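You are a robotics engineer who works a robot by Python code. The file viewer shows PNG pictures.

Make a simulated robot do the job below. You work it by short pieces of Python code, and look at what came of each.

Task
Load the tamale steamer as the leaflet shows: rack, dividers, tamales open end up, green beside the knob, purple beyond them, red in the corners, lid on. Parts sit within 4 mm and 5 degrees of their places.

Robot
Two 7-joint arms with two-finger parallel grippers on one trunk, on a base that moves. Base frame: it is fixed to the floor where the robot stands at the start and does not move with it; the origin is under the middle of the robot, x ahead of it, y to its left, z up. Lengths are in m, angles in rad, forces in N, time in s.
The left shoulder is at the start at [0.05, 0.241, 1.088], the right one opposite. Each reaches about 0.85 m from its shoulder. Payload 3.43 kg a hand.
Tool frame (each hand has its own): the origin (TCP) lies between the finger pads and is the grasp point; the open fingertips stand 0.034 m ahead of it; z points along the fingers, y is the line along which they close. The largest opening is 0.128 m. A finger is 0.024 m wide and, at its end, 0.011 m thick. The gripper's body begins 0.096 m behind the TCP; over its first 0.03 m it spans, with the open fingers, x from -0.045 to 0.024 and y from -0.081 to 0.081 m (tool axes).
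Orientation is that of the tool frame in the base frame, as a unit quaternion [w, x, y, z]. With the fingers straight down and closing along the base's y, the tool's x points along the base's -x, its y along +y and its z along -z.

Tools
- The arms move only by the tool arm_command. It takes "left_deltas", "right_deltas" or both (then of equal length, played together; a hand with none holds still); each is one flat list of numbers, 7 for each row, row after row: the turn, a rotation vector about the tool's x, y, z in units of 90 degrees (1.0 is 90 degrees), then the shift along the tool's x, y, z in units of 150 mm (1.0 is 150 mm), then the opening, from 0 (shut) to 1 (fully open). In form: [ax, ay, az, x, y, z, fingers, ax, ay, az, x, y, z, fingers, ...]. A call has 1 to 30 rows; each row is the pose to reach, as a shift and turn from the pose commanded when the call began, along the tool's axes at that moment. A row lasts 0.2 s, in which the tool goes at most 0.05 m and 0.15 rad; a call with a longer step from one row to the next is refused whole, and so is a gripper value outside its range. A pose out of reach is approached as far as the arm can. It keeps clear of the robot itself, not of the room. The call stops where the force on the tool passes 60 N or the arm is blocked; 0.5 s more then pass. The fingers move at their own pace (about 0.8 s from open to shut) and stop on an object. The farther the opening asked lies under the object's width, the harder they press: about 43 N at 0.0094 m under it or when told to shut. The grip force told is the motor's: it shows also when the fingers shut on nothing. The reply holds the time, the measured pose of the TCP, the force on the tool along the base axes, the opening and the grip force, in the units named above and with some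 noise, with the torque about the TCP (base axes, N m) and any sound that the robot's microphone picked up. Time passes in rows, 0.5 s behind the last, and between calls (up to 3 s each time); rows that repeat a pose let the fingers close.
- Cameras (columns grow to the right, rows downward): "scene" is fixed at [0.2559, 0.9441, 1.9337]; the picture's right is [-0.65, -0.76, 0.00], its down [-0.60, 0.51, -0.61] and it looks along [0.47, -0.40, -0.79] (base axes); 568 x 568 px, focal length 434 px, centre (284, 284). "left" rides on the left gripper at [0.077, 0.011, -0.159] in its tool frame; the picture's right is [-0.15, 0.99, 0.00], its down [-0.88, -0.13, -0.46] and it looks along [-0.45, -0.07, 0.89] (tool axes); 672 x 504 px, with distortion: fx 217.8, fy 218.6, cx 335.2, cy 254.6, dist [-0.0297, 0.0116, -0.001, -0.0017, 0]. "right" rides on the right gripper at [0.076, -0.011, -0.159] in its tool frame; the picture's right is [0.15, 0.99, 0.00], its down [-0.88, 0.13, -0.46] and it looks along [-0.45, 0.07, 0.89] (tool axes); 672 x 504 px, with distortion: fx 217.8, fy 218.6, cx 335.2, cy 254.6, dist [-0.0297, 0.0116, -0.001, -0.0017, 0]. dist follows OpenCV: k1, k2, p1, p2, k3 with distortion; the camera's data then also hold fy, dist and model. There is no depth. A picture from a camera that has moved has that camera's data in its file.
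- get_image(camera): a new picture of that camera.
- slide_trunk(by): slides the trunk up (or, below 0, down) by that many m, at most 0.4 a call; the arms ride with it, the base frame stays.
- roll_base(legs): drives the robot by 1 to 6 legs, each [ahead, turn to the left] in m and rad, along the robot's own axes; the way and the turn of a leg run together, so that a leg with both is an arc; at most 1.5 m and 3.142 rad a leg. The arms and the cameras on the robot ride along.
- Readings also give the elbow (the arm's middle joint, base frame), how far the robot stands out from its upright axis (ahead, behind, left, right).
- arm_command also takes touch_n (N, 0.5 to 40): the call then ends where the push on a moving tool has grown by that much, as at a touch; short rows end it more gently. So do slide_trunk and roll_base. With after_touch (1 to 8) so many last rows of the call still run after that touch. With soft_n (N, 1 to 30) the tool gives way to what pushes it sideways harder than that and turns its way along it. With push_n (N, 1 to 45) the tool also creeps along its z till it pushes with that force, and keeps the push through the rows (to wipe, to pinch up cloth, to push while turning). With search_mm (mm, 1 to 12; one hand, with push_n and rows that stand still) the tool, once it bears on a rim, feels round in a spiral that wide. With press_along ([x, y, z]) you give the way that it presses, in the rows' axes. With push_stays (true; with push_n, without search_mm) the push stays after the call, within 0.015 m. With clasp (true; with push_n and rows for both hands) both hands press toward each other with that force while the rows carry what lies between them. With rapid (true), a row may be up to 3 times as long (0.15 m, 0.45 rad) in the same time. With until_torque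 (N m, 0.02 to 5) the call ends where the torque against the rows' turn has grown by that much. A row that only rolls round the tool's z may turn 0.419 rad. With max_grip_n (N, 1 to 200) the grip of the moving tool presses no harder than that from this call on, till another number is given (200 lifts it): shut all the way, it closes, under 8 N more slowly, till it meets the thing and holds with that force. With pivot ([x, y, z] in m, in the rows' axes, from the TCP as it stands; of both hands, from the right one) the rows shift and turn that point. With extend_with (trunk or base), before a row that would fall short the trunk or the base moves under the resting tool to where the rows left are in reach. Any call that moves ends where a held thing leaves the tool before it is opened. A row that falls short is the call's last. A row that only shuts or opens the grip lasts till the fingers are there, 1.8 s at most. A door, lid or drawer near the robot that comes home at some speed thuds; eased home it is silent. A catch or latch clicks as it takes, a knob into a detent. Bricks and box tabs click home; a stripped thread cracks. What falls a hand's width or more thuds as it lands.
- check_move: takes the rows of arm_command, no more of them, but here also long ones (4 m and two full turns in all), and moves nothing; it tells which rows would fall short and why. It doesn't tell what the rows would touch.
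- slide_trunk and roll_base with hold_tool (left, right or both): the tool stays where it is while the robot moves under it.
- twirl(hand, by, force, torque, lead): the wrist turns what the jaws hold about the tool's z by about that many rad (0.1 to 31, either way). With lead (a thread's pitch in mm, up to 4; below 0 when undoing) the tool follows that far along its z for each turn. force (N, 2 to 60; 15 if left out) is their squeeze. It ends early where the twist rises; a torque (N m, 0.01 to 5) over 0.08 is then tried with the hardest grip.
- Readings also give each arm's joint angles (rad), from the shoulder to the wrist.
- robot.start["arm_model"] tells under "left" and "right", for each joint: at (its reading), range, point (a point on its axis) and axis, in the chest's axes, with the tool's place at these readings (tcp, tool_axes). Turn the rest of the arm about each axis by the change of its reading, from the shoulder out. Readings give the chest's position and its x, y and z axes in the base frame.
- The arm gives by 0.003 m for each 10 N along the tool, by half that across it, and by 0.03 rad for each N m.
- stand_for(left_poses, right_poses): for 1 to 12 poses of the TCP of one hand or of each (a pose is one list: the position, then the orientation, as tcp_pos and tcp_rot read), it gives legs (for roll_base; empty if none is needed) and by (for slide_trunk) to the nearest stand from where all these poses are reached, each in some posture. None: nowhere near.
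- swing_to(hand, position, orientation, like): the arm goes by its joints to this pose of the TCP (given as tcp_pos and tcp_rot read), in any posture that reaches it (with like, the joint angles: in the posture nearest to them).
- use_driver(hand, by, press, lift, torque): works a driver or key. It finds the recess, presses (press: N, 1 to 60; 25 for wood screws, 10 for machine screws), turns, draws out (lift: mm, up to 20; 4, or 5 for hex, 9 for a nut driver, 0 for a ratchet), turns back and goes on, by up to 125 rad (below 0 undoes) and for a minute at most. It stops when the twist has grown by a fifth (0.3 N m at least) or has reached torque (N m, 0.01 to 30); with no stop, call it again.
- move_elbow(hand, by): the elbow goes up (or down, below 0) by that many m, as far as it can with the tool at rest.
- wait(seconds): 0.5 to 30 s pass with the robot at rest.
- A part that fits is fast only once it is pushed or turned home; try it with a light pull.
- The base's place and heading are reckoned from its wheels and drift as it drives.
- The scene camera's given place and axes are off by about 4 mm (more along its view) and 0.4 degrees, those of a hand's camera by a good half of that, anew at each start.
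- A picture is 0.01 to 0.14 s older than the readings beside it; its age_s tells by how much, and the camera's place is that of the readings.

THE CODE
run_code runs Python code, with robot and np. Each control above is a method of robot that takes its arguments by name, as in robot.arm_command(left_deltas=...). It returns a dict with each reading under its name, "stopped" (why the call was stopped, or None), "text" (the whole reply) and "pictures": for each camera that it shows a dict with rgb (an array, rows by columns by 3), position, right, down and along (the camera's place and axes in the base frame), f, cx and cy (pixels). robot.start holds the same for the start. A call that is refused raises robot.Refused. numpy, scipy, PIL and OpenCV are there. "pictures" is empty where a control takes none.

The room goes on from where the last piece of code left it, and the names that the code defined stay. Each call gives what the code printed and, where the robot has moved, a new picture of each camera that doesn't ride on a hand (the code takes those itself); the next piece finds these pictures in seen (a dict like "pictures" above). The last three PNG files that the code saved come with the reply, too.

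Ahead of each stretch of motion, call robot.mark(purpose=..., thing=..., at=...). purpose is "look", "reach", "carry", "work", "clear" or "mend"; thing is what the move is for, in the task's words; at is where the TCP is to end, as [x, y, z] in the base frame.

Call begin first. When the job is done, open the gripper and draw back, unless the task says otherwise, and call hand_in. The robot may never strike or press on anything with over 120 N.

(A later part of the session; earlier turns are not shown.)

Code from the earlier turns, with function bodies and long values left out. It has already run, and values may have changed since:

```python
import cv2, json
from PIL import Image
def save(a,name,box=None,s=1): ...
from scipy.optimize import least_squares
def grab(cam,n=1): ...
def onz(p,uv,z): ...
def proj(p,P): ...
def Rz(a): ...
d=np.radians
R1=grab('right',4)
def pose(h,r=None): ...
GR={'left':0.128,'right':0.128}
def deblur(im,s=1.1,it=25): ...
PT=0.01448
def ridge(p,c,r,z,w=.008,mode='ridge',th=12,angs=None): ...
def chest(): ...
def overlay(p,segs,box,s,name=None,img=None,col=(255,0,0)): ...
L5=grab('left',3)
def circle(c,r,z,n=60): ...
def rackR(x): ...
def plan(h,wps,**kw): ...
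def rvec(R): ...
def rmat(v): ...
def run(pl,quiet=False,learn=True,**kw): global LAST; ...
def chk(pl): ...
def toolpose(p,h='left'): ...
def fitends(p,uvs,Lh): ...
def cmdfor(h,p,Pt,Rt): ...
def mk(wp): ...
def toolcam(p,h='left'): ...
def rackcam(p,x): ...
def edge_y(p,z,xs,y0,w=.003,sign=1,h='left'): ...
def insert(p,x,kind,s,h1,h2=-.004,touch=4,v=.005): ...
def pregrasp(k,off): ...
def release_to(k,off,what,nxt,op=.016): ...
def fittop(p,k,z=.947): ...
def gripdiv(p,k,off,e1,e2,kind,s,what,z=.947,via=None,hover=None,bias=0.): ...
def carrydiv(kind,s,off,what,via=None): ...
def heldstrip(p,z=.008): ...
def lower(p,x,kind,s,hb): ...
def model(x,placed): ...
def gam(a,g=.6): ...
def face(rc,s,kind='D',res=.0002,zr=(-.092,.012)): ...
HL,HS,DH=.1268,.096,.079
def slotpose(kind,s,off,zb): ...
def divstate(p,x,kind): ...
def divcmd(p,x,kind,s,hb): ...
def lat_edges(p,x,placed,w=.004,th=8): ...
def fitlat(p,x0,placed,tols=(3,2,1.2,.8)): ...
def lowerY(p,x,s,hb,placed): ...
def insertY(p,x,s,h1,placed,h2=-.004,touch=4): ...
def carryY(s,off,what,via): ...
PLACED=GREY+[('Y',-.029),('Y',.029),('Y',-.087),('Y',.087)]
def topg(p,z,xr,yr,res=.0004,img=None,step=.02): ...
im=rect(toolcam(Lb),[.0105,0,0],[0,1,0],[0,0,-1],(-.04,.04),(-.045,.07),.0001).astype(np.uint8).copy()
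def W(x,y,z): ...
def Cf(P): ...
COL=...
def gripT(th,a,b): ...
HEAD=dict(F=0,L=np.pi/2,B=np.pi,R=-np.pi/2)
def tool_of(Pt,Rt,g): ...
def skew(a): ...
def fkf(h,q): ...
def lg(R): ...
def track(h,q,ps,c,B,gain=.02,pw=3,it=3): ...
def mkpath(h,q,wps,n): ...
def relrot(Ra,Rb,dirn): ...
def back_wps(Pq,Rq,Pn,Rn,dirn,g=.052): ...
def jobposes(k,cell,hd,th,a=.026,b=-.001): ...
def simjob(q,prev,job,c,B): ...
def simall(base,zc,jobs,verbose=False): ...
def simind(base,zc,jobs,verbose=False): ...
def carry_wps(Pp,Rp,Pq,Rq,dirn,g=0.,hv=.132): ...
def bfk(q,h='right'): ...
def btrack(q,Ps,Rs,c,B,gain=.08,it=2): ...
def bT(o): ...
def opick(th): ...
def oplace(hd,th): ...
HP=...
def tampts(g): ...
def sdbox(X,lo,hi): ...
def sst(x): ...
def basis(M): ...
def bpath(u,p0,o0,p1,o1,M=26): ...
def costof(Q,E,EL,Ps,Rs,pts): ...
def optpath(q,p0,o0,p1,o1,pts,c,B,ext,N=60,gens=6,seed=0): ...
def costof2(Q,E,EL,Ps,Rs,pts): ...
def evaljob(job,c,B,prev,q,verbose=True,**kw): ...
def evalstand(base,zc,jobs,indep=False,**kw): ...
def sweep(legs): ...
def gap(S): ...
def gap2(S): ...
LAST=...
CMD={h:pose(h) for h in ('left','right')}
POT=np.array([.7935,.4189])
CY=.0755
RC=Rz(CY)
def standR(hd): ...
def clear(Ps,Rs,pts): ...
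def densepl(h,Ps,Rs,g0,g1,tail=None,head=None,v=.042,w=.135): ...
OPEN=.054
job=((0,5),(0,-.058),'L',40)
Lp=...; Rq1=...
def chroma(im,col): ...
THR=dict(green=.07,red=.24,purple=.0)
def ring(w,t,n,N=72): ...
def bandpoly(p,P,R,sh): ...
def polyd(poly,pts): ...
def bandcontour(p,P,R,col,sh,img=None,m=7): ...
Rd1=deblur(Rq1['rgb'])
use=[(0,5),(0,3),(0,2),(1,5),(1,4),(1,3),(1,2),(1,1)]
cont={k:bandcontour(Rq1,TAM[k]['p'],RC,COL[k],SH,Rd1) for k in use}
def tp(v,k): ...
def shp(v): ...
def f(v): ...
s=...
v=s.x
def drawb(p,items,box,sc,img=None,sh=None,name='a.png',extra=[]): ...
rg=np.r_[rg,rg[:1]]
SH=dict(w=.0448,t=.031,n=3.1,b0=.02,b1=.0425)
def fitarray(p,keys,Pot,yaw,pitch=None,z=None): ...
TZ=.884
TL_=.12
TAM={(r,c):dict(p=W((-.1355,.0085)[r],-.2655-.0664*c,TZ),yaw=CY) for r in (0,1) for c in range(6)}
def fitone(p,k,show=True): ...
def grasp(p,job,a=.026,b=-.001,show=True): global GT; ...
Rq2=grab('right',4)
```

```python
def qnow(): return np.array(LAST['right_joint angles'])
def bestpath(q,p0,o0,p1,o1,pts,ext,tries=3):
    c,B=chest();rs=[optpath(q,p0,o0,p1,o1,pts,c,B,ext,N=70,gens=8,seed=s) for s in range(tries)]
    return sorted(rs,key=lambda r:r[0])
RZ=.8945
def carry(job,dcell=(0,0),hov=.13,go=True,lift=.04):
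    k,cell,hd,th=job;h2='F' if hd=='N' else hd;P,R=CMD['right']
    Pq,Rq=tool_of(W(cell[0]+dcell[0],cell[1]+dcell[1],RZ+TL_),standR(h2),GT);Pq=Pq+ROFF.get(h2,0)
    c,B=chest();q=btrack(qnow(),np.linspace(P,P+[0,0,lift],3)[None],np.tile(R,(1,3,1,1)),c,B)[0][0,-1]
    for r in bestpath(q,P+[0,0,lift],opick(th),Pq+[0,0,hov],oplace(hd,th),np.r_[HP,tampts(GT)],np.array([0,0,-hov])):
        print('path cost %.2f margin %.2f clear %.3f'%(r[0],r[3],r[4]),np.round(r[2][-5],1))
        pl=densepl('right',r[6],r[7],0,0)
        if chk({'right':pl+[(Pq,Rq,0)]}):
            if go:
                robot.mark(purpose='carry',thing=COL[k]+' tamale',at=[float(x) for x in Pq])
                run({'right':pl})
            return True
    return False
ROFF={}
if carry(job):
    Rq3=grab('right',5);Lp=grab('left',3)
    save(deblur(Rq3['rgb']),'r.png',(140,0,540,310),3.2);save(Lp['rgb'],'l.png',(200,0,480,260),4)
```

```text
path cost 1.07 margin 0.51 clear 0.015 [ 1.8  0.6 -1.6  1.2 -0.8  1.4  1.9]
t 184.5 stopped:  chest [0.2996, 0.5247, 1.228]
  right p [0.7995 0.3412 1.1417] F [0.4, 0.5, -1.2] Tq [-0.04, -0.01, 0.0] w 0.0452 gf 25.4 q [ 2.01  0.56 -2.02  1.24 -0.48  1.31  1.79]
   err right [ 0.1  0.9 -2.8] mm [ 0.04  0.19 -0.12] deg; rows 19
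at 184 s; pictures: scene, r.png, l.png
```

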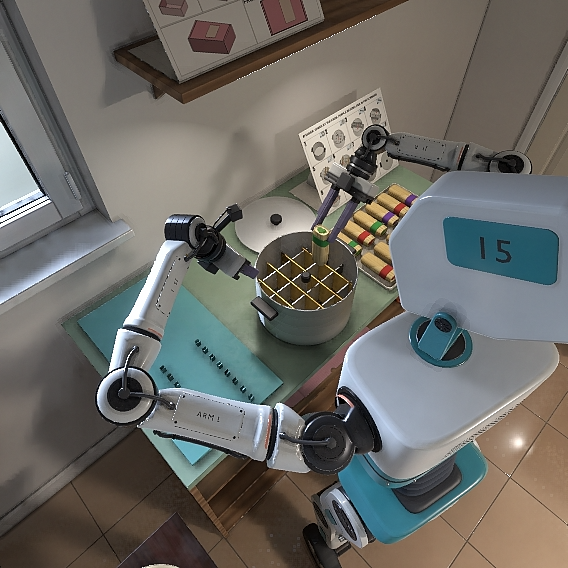

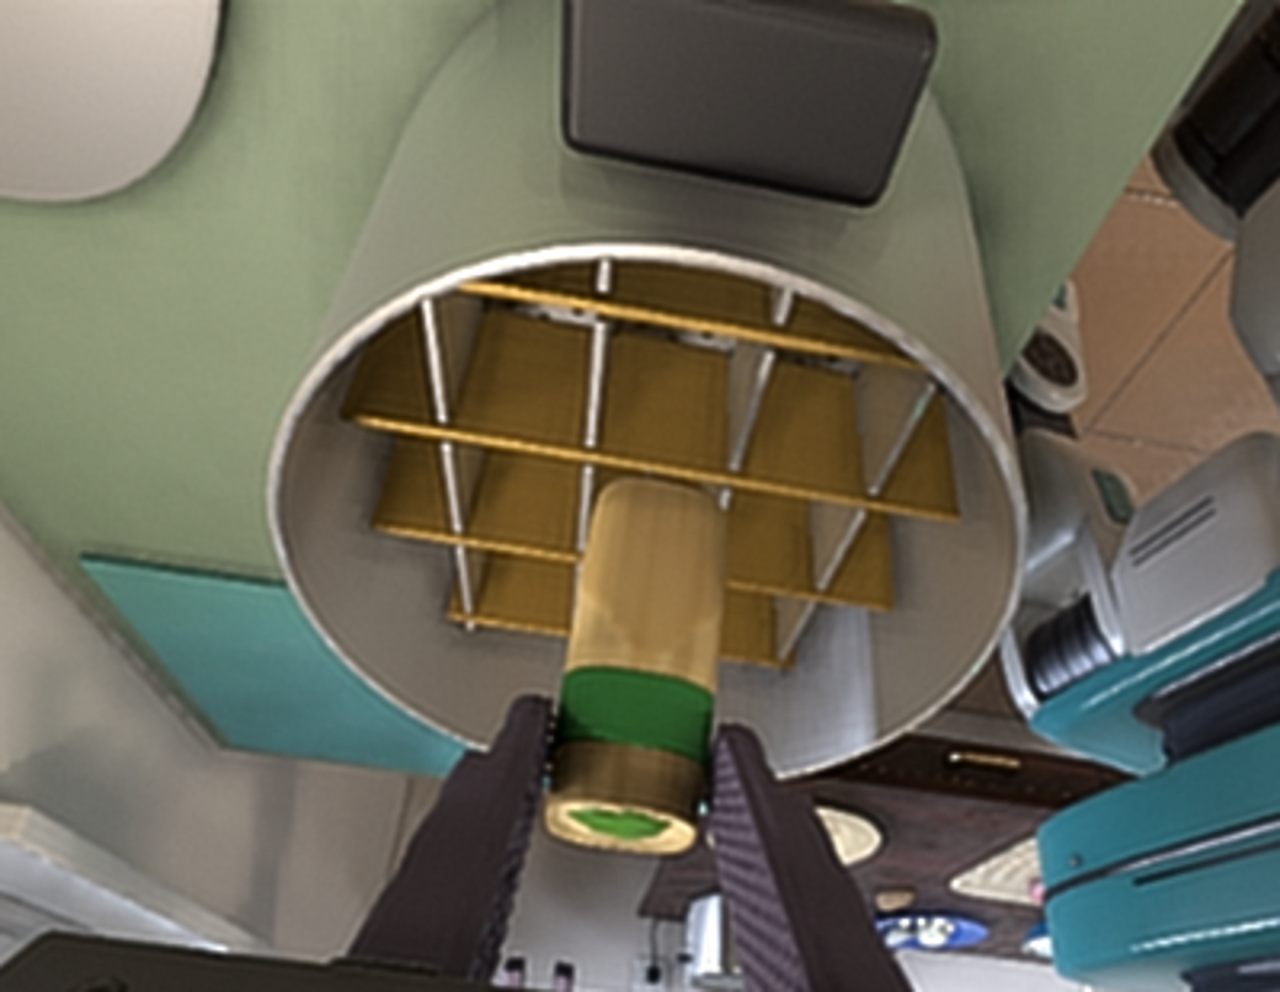

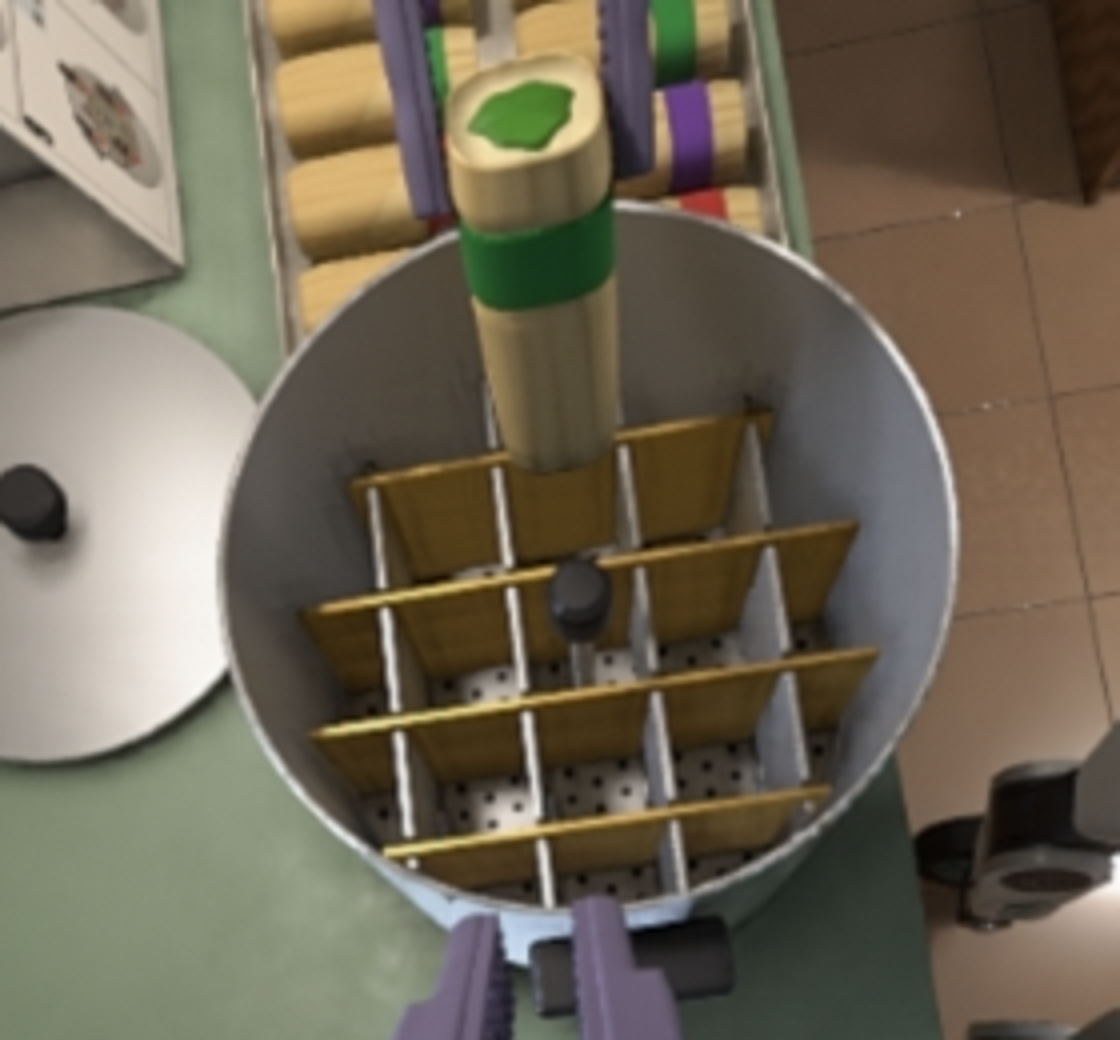

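```python
RIMH=.1413
STAND={}   # cell -> heading of the tamales that stand in the pot
def tam_in_rack(cell,hd):
    return np.array([cell[0],cell[1],TL_]),RC.T@standR('F' if hd=='N' else hd)
def hullmask(rc,items,h=None,p=None,w=.05):
    mk=np.zeros((504,672),np.uint8);rg=ring(.05,.038,3,16)
    for P,R in items:
        X=np.r_[np.c_[np.full(16,-.002),rg],np.c_[np.full(16,.045 if P[2]<.125 else .122),rg]]@R.T+P
        cv2.fillConvexPoly(mk,cv2.convexHull(np.int32(proj(rc,X))),1)
    return mk
def handmask(p,items):
    mk=np.zeros((504,672),np.uint8)
    for P,R,w,own in items:
        bx=[((-.014,.014),(s*(w/2-.002),s*(w/2+.02)),(-.1,.036)) for s in (-1,1)]+([] if own else [((-.05,.11),(-.085,.085),(-.3,-.092))])
        for b in bx:
            X=np.array([(x,y,z) for x in b[0] for y in b[1] for z in b[2]])@R.T+P
            if ((X-p['position'])@p['along']).min()>.02: cv2.fillConvexPoly(mk,cv2.convexHull(np.int32(np.clip(proj(p,X),-3000,3000))),1)
    return mk
def masks(p,x,h,held):
    it=[tam_in_rack(c,hd) for c,hd in STAND.items()]+([held] if held is not None else [])
    hs=[(*(toolpose(p,k) if k==h else pose(k)),LAST[k+'_grip_width'],k==h) for k in ('left','right')]
    mk=hullmask(rackcam(p,x),it)|handmask(p,hs);mk[292:]=1
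    return mk
def register(p,h,held=None,x0=None):
    x=np.array(x0 if x0 is not None else [*POT,RZ,CY,PT,0,0],float);fr=[0,1,2,3,5,6]
    q=dict(p);q['rgb']=deblur(p['rgb'],it=10) if h=='right' else p['rgb']
    for w in (.007,.004,.004):
        mk=masks(p,x,h,held);free=lambda uv:not mk[int(round(uv[1])),int(round(uv[0]))]
        E=[e for e in lat_edges(q,x,PLACED,w=w+.001) if free(e[2])];rc=rackcam(q,x)
        Rm=np.array([u for u in ridge(rc,(0,0),.1377,RIMH,w=w+.001,th=15) if free(u)]).reshape(-1,2)
        def f(v):
            y=x.copy();y[fr]=v;rc=rackcam(p,y);r=[]
            if E:
                Q=onz(rc,[e[2] for e in E],DH).reshape(-1,3);r+=[(a[0 if e[0]=='D' else 1]-e[1])/.0012 for a,e in zip(Q,E)]
            if len(Rm): r+=list((np.linalg.norm(onz(rc,Rm,RIMH).reshape(-1,3)[:,:2],axis=1)-.1377)/.001)
            return np.array(r)
        def F(v):
            r=f(v);return np.r_[np.sign(r)*np.sqrt(2*np.log1p(r*r/2))*.5,v[4:6]/.004,(v[2]-RZ)/.002,(v[3]-CY)/.005,(v[:2]-POT)/.004]
        s=least_squares(F,x[fr],x_scale=1e-3);x[fr]=s.x
    return x,(len(E),len(Rm),round(float(np.median(abs(f(s.x)))),2))
def heldnom(p,x):
    P,R=toolpose(p,'right');Rt=R@GT[1].T;Pt=P-Rt@GT[0];Rr=rackR(x);return Rr.T@(Pt-x[:3]),Rr.T@Rt
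def tamlines(P,R):
    o=[]
    for xx,w,t in ((0,.0412,.028),(TL_,.037,.025)):
        rg=ring(w,t,3.1,32);rg=np.r_[rg,rg[:1]];o.append(P+np.c_[np.full(33,xx),rg]@R.T)
    return o
def look(job,show=True,useleft=True):
    k,cell,hd,th=job;pr=grab('right',4);pl_=grab('left',3)
    x0=np.array([*POT,RZ,CY,PT,0,0]);xr,ir=register(pr,'right',heldnom(pr,x0));P0,R0=heldnom(pr,xr);xl,il=register(pl_,'left',(P0,R0))
    rr,rl=rackcam(pr,xr),rackcam(pl_,xl);img=deblur(pr['rgb'],it=15);obs=[]
    hm=[(*toolpose(pr,'right'),.046,True)]
    for rc,im,nm in ((rr,img,'r'),(rl,None,'l')):
        if nm=='l' and (not useleft or P0[2]<.17): continue
        poly=bandpoly(rc,P0,R0,SH)
        if poly is None or poly[:,1].min()<3: continue
        ct=bandcontour(rc,P0,R0,COL[k],SH,im)
        if ct is not None and len(ct)>20: obs.append((rc,ct))
    def f(v): return np.concatenate([polyd(bandpoly(rc,P0+v[:3],rmat(v[3:])@R0,SH),ct) for rc,ct in obs]+[np.zeros(0)])
    def F(v):
        r=f(v)/.3;return np.r_[np.sign(r)*np.sqrt(2*np.log1p(r*r/2))*.4,v[:3]/.002,v[3:]/.006]
    s=least_squares(F,np.zeros(6),x_scale=1e-3);P1,R1_=P0+s.x[:3],rmat(s.x[3:])@R0;Pw,Rw=tam_in_rack(cell,hd)
    print('reg R',xr[[0,1,2,3,5,6]],ir,'L',xl[[0,1,2,3,5,6]],il)
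    print('tamale top vs place: nominal',np.round((P0-Pw)*1000,1),'seen',np.round((P1-Pw)*1000,1),'mm  turn',np.round(np.degrees(rvec(R1_@Rw.T)),1),'views',len(obs),'res',round(float(np.median(abs(f(s.x)))),2) if obs else None)
    if show:
        ex=tamlines(P1,R1_)+[circle((0,0),.1377,RIMH)]+model(np.array([0,0,0,0,PT,0,0.]),PLACED)[:0]
        for c_,h_ in STAND.items(): ex+=tamlines(*tam_in_rack(c_,h_))[:1]
        a=drawb(rr,[(P1,R1_)],(200,40,480,300),3.3,img,name=None,extra=ex);b=drawb(rl,[(P1,R1_)],(230,0,460,260),3.3,name=None,extra=ex)
        save(np.hstack([a,b]),'a.png')
    return dict(P=P1,R=R1_,xr=xr,xl=xl,pr=pr,pl=pl_,rl=rl,rr=rr,P0=P0,R0=R0)
st=look(job)
```

```text
reg R [0.79061 0.41215 0.89578 0.07117 0.00356 0.0024 ] (190, 87, 0.32) L [ 0.79173  0.42099  0.89345  0.07323 -0.00086  0.00198] (262, 74, 0.21)
tamale top vs place: nominal [  2.3   6.  127.3] seen [  2.3   4.9 128.8] mm  turn [0.1 0.4 0.1] views 2 res 0.27
at 184 s; pictures: a.png
```

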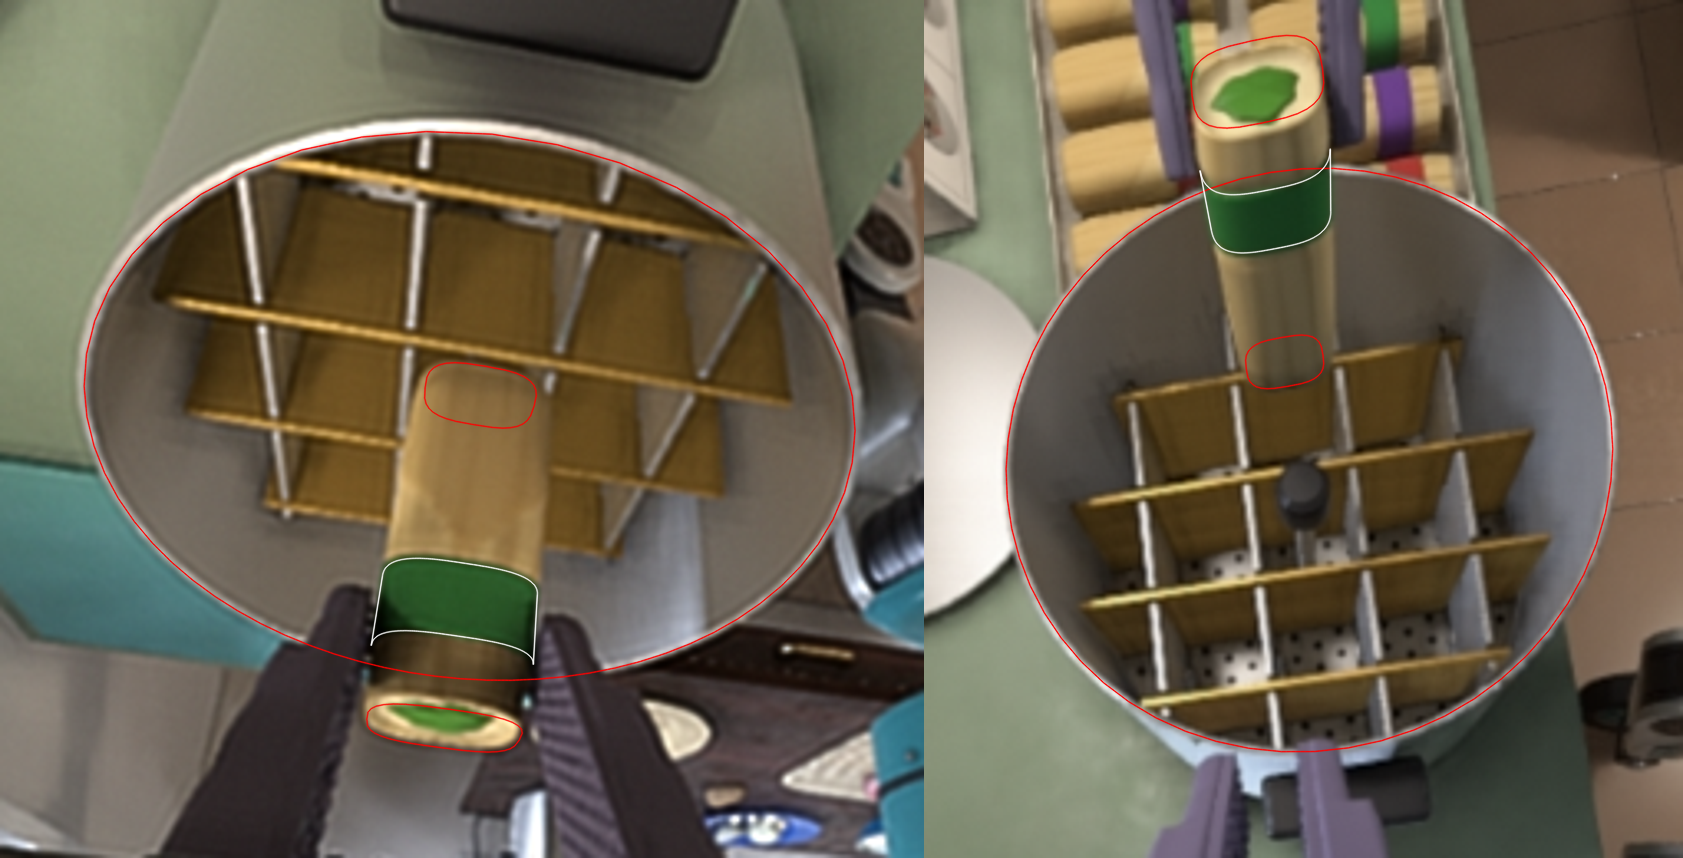

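```python
import inspect
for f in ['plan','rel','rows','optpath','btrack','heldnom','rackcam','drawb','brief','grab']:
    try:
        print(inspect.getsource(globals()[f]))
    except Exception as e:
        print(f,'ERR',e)
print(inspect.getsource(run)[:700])
print(ROFF,HEAD,STAND,CMD['right'],GR,pose('right'))
```

```text
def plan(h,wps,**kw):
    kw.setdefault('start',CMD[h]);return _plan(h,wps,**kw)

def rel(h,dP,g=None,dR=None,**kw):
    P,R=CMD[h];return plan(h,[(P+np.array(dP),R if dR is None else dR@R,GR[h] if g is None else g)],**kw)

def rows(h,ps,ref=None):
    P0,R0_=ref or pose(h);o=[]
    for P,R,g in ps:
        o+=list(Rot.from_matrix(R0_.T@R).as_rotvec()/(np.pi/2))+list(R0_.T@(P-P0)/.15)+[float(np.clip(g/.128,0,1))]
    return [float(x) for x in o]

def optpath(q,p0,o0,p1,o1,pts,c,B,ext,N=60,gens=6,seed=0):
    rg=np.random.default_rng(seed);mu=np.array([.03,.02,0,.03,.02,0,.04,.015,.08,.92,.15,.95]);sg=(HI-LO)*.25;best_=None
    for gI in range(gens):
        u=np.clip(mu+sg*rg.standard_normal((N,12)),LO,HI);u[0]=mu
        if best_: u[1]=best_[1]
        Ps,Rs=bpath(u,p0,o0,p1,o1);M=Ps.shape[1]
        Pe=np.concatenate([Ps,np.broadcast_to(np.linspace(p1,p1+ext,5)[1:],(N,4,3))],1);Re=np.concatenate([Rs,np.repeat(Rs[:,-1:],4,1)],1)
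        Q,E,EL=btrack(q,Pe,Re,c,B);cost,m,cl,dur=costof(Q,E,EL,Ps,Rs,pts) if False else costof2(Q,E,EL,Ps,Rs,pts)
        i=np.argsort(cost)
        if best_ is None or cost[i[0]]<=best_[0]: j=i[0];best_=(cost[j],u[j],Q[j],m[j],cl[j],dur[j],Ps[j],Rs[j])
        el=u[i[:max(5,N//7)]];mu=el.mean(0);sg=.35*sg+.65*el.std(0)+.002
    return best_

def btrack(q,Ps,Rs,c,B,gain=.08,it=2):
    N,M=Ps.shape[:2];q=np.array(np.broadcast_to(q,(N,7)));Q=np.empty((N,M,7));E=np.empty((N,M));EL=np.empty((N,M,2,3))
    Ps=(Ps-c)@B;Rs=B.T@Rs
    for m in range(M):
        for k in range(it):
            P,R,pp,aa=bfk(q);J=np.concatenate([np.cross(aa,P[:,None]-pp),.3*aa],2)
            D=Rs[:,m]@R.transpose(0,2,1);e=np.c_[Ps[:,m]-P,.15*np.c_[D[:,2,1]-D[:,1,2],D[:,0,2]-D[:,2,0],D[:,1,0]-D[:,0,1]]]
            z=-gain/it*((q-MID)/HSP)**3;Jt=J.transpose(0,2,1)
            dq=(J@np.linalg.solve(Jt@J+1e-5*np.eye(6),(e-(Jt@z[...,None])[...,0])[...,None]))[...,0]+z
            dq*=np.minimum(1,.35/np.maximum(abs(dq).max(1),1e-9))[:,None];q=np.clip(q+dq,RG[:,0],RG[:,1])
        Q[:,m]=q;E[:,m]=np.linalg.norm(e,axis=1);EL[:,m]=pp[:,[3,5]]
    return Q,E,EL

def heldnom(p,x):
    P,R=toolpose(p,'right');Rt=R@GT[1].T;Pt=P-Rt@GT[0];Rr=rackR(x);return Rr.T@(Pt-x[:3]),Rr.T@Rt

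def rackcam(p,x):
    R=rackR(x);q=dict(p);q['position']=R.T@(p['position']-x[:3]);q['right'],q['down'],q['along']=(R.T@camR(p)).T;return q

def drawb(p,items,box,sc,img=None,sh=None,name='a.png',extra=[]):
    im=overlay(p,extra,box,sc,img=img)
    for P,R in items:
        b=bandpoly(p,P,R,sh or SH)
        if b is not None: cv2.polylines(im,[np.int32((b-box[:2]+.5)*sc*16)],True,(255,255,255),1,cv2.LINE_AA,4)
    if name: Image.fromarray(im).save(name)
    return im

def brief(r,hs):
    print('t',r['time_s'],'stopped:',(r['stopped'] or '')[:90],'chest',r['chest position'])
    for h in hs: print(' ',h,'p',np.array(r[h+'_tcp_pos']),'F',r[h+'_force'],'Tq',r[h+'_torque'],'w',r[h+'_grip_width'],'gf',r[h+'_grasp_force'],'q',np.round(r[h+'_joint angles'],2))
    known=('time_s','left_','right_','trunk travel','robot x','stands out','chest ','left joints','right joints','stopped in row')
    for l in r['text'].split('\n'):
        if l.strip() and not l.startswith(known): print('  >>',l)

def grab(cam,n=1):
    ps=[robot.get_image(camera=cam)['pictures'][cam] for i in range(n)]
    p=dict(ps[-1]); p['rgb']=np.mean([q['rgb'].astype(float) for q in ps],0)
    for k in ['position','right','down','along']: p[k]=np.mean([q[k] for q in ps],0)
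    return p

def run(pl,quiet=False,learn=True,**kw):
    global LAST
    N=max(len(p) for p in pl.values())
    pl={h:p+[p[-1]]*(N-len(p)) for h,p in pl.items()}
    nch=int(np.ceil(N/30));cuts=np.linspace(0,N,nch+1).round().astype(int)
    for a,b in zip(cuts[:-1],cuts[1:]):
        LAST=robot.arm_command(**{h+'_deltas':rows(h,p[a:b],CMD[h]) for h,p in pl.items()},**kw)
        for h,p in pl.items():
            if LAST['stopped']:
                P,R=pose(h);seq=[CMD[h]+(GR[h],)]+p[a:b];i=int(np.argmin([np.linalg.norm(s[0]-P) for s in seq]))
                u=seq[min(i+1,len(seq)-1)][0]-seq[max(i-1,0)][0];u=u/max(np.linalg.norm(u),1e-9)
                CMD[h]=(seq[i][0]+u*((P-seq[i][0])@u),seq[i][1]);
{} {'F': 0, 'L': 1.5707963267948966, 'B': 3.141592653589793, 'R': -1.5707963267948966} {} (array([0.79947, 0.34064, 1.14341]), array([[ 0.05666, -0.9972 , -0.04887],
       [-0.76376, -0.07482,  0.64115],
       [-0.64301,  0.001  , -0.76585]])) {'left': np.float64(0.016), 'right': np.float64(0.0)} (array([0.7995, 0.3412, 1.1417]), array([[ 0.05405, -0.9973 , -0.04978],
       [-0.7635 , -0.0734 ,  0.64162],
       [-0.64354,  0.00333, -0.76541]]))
at 184 s; pictures: none, as the robot has not moved
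```

View a.png

```text
The path a.png is not an absolute path, it should start with `/`. Maybe you meant /a.png?
```

```python
st=look(job)
save(st['pr']['rgb'],'r.png',(0,0,672,504),1.6);save(st['pl']['rgb'],'l.png',(0,0,672,504),1.6)
```

```text
reg R [0.79061 0.41217 0.89578 0.07104 0.00355 0.00243] (191, 87, 0.31) L [ 0.79172  0.42099  0.89346  0.0732  -0.00085  0.00203] (262, 74, 0.2)
tamale top vs place: nominal [  2.3   6.  127.3] seen [  2.3   5.  128.7] mm  turn [0.1 0.4 0.1] views 2 res 0.28
at 184 s; pictures: a.png, r.png, l.png
```

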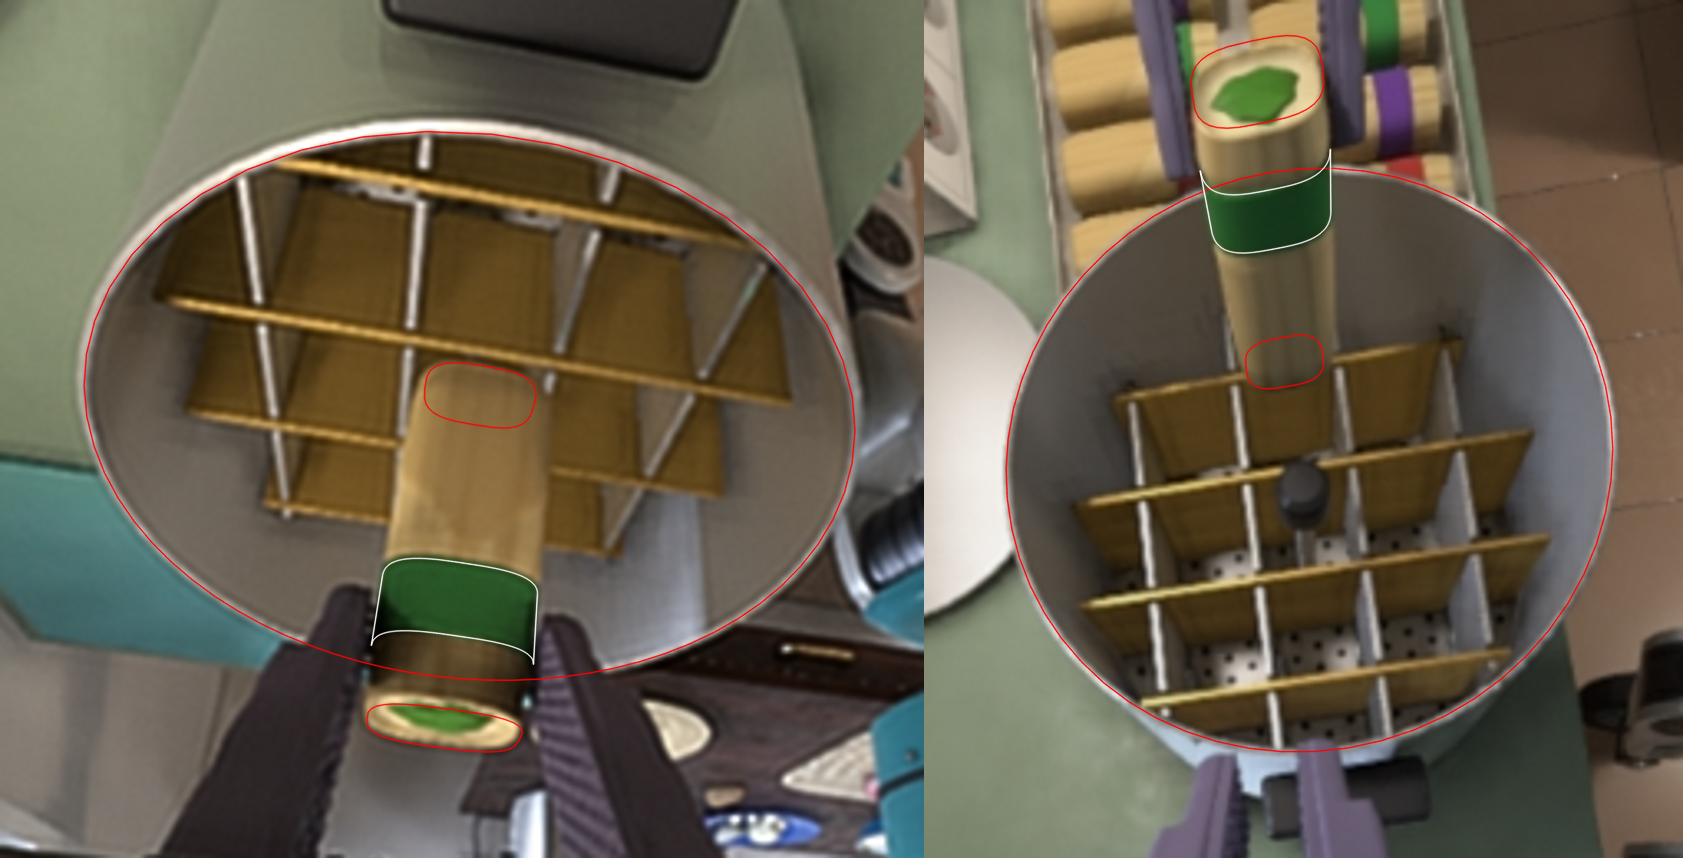

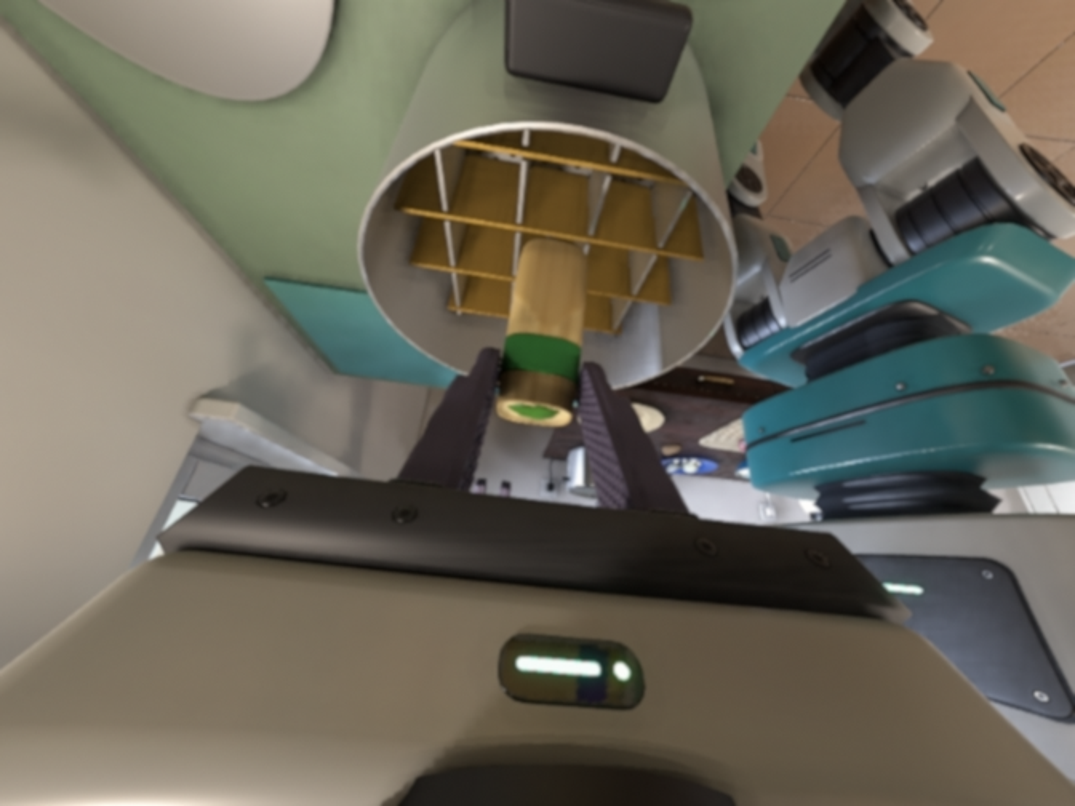

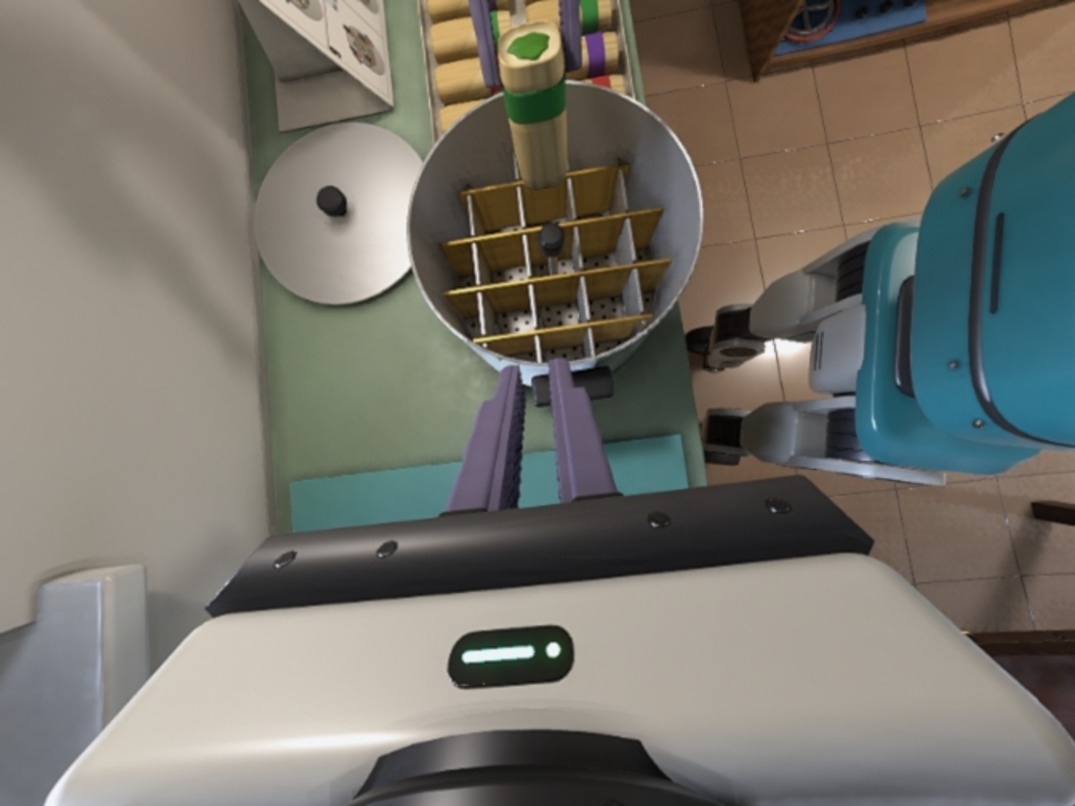

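```python
def rimclear(P,R):
    Q=(HP@R.T+P-np.r_[POT,RZ])@RC;r=np.hypot(Q[:,0],Q[:,1]);dz=np.maximum(Q[:,2]-RIMH,0)
    return float(np.min(np.hypot(r-.1377,dz)))
def aim(job,st,dcell,h,rot=True):
    """commanded tool pose that puts the seen tamale top h above its place"""
    k,cell,hd,th=job;Pw,Rw=tam_in_rack((cell[0]+dcell[0],cell[1]+dcell[1]),hd);Rr=rackR(st['xr'])
    dP=Rr@(Pw+[0,0,h]-st['P']);dR=Rr@Rw@st['R'].T@Rr.T if rot else np.eye(3)
    P,R=CMD['right'];top=P-R@GT[1].T@GT[0]
    return top+dP+dR@(P-top),dR@R
print(HP.shape,HP.min(0),HP.max(0))
P1,R1=aim(job,st,(-.001,0),.010);print(P1,rimclear(P1-[0,0,.01],R1))
P,R=CMD['right']
pl=plan('right',[(np.r_[P1[:2],P[2]-.03],R1,0,.012),(P1,R1,0)],v=.025);print(len(pl),chk({'right':pl}))
run({'right':pl},learn=False);st=look(job)
```

```text
(32, 3) [-0.05  -0.081 -0.22 ] [0.105 0.081 0.034]
[0.79624 0.33588 1.02471] 0.01335299453240714
7 True
t 186.2 stopped:  chest [0.2994, 0.5246, 1.228]
  right p [0.7982 0.3347 1.0248] F [-0.2, -0.3, -0.5] Tq [-0.05, 0.01, 0.02] w 0.0452 gf 25.6 q [ 1.82  0.59 -2.08  1.3  -0.53  1.12  1.66]
   err right [ 2.  -1.2  0.1] mm [-0.33  0.16  0.23] deg; rows 7
reg R [0.79157 0.41104 0.89545 0.07308 0.00236 0.00288] (45, 46, 0.38) L [ 0.79173  0.42104  0.89352  0.0734  -0.00059  0.00138] (242, 74, 0.19)
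tamale top vs place: nominal [ 0.  -0.3 10.2] seen [ 2.2  0.4 11. ] mm  turn [-0.4 -0.3  0.2] views 1 res 1.35
at 186 s; pictures: scene, a.png
```

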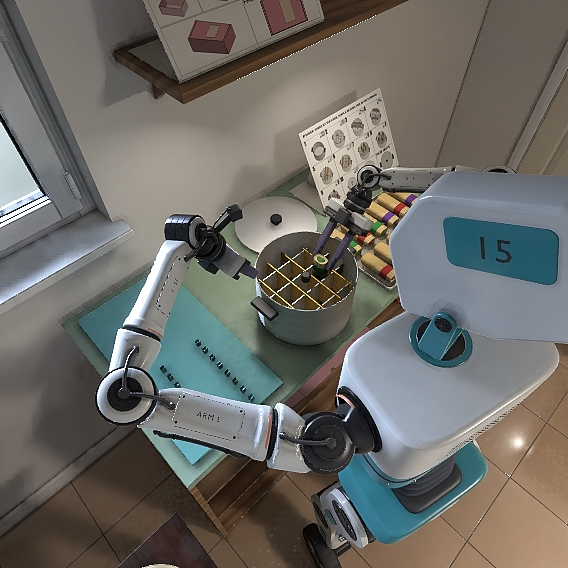

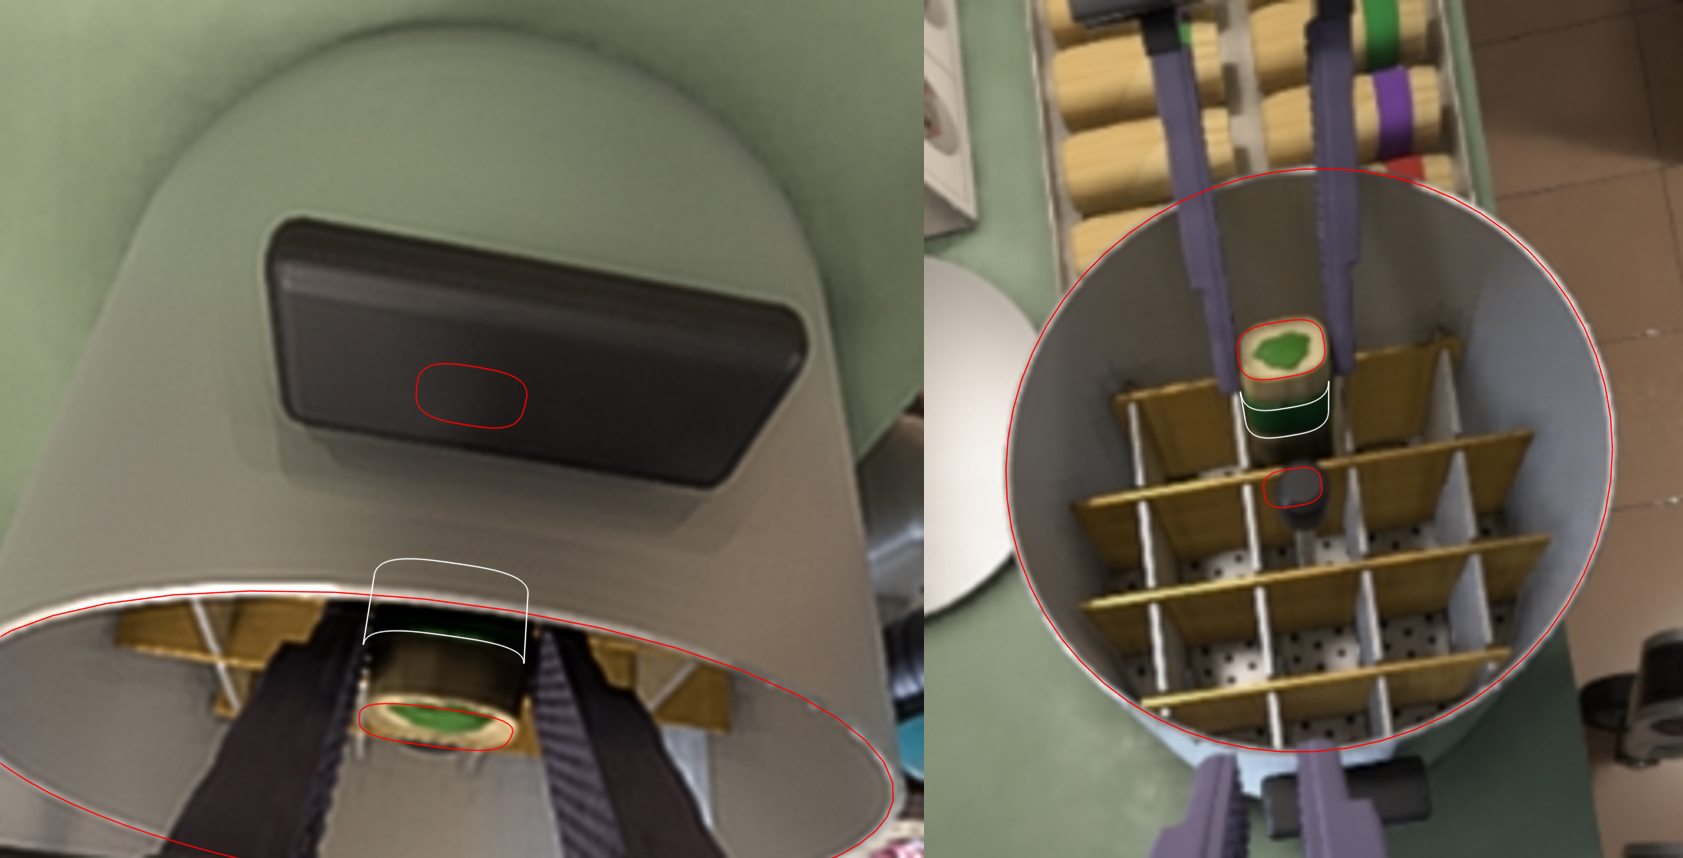

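```python
from scipy.ndimage import map_coordinates as mc_
TW,TT=.0412,.028
def topedges(rc,P,R,win=3.0,n=56,img=None):
    g=(rc['rgb'] if img is None else img).astype(float);g=g[...,0]*.5+g[...,1]*.5;g=np.log(g+15)
    rg=ring(TW,TT,3.1,n);Q=P+np.c_[np.zeros(n),rg]@R.T;uv=proj(rc,Q);tg=np.roll(uv,-1,0)-np.roll(uv,1,0);nr=np.c_[tg[:,1],-tg[:,0]];nr/=np.linalg.norm(nr,axis=1)[:,None]
    if np.mean(np.sum(nr*(uv-uv.mean(0)),1))<0: nr=-nr
    s=np.arange(-win-.5,win+.51,.25);out=[]
    for u,nn in zip(uv,nr):
        pts=u+s[:,None]*nn;v=mc_(g,[pts[:,1],pts[:,0]],order=3,prefilter=True) if False else mc_(g,[pts[:,1],pts[:,0]],order=1)
        gr=(v[:-4]-v[4:]);i=int(np.argmax(gr))
        if 0<i<len(gr)-1 and gr[i]>.10:
            lo,hi=max(i-4,0),min(i+5,len(gr));w_=np.maximum(gr[lo:hi]-.6*gr[i],0);out.append((u+nn*float(s[2:-2][lo:hi]@w_/w_.sum()),gr[i]))
    return np.array([o[0] for o in out]),np.array([o[1] for o in out])
def fittop(rc,P,R,img=None,freesc=True,it=3):
    v=np.zeros(4);rg=ring(TW,TT,3.1,64)
    def pose_(v): return P+[v[0],v[1],0],Rz(v[2])@R
    def poly(v):
        Pp,Rp=pose_(v);return proj(rc,Pp+np.c_[np.zeros(64),rg*(1+v[3]/np.array([TW/2,TT/2]))]@Rp.T)
    for w in (3.5,2.5,1.75)[:it]:
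        E,G=topedges(rc,*pose_(v),win=w,img=img)
        s=least_squares(lambda v:np.r_[polyd(poly(v),E),v[3]/.002],v,loss='soft_l1',f_scale=.3,x_scale=[1e-3,1e-3,.02,1e-3]);v=s.x
    return pose_(v)+(v[3],len(E),float(np.median(abs(s.fun))),E)
rl=st['rl'];o=fittop(rl,st['P0'],st['R0']);print(np.round((o[0]-[0,-.058,TL_])*1000,1),np.degrees(rvec(o[1]@st['R0'].T)),o[2:5])
u=proj(rl,o[0][None])[0];bx=(int(u[0]-35),int(u[1]-30),int(u[0]+35),int(u[1]+45))
im=overlay(rl,tamlines(o[0],o[1])[:1],bx,12)
for e in o[5]: cv2.circle(im,tuple(np.int32((e-bx[:2]+.5)*12)),2,(0,0,255),-1)
save(im,'a.png');print(rl['position'])
```

```text
[ 0.8 -0.4 10.2] [ 0.      -0.       1.67582] (np.float64(0.0004083926015781736), 54, 0.16969615637584654)
Traceback (most recent call last):
  File "code91", line 24, in <module>
    u=proj(rl,o[0][None])[0];bx=(int(u[0]-35),int(u[1]-30),int(u[0]+35),int(u[1]+45))
                                     ~^^^
IndexError: invalid index to scalar variable.
at 186 s; pictures: none, as the robot has not moved
```

```python
def showtop(rl,o,sc=10):
    u=np.ravel(proj(rl,o[0][None]));bx=(int(u[0]-35),int(u[1]-30),int(u[0]+35),int(u[1]+45))
    im=overlay(rl,tamlines(o[0],o[1])[:1],bx,sc)
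    for e in o[5]: cv2.circle(im,tuple(int(x) for x in (e-bx[:2]+.5)*sc),2,(0,0,255),-1)
    return im
save(showtop(rl,o,12),'a.png');print(rl['position'],np.degrees(rvec(st['R0']@tam_in_rack((0,0),'L')[1].T)))
```

```text
[0.01212 0.19683 0.4527 ] [-0.42058 -0.28075  0.18952]
at 186 s; pictures: a.png
```

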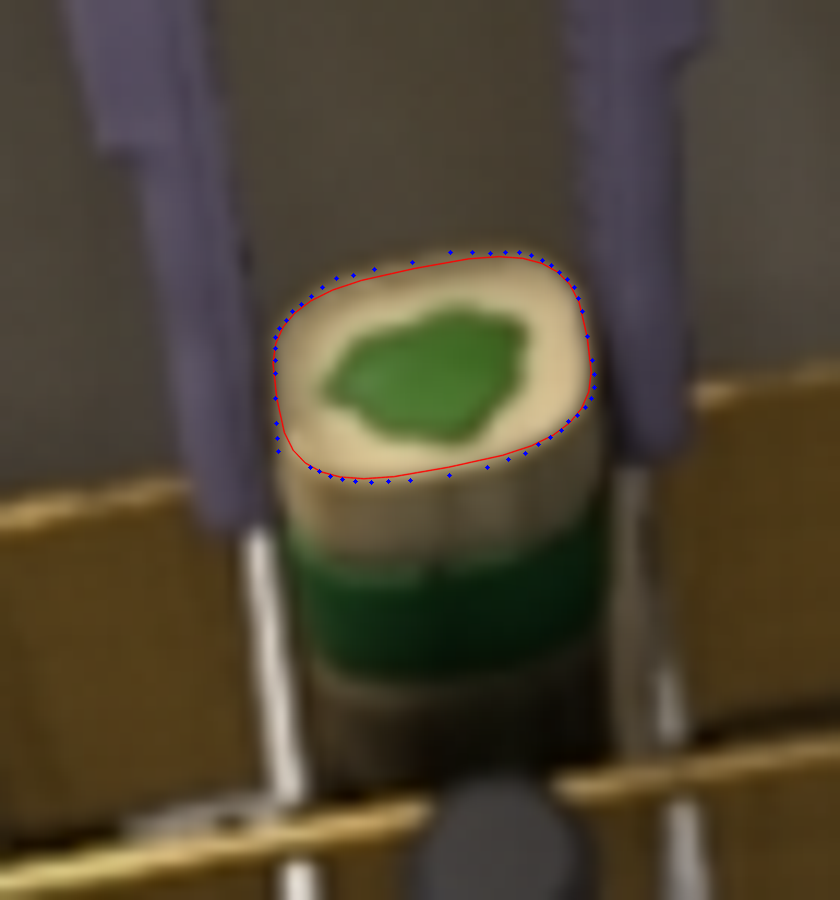

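```python
P,R=CMD['right'];dxy=RC@np.array([-.0019,.0008,0])
pl=[(P+dxy+[0,0,-.002],R,0)]+[(P+dxy+[0,0,-z],R,0) for z in (.005,.008,.010,.012,.014,.016)]
run({'right':pl},learn=False,touch_n=3)
def look2(job,show=True,z=None):
    k,cell,hd,th=job;pr=grab('right',1);pl_=grab('left',4)
    x0=np.array([*POT,RZ,CY,PT,0,0]);P0,R0=heldnom(pr,XR);xl,il=register(pl_,'left',(P0,R0));rl=rackcam(pl_,xl)
    Pw,Rw=tam_in_rack(cell,hd);P00=P0.copy()
    if z is not None: P00[2]=z
    o=fittop(rl,P00,R0)
    print('L',np.round(xl[[0,1,2,3,5,6]],4),il,'nominal',np.round((P0-Pw)*1000,1),'top seen',np.round((o[0]-Pw)*1000,1),'turn nom',np.round(np.degrees(rvec(R0@Rw.T)),1),'yaw seen %.1f'%np.degrees(rvec(o[1]@Rw.T)[2]),'sc %.1f n %d res %.2f'%(o[2]*1000,o[3],o[4]))
    if show:
        ex=tamlines(o[0],o[1])[:1]+[circle((0,0),.1377,RIMH)]
        for c_,h_ in STAND.items(): ex+=tamlines(*tam_in_rack(c_,h_))[:1]
        a=showtop(rl,o,10);b=overlay(rl,ex,(240,40,450,250),750/210);save(np.hstack([a[:750],b[:750]]),'a.png')
    return dict(P=o[0],R=R0,Rs=o[1],xr=XR,xl=xl,pl=pl_,rl=rl,P0=P0,R0=R0)
XR=st['xr'].copy();s2=look2(job)
```

```text
t 187.5 stopped: stopped in row 4 (right hand): the force on the tool changed by as much as was asked; the  chest [0.2996, 0.5246, 1.228]
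  right p [0.7965 0.3358 1.021 ] F [2.1, -0.5, -0.9] Tq [0.01, -0.16, -0.04] w 0.0453 gf 24.8 q [ 1.82  0.6  -2.08  1.33 -0.55  1.09  1.66]
   err right [ 2.2 -0.7  0. ] mm [-0.2  -0.65 -0.15] deg; rows 7
L [ 0.7918  0.4211  0.8935  0.0733 -0.0006  0.0015] (241, 75, 0.2) nominal [-0.8  0.7  5.2] top seen [-0.9  0.1  5.2] turn nom [-0.4 -1.3 -0.1] yaw seen 0.6 sc 0.5 n 53 res 0.17
at 188 s; pictures: scene, a.png
```

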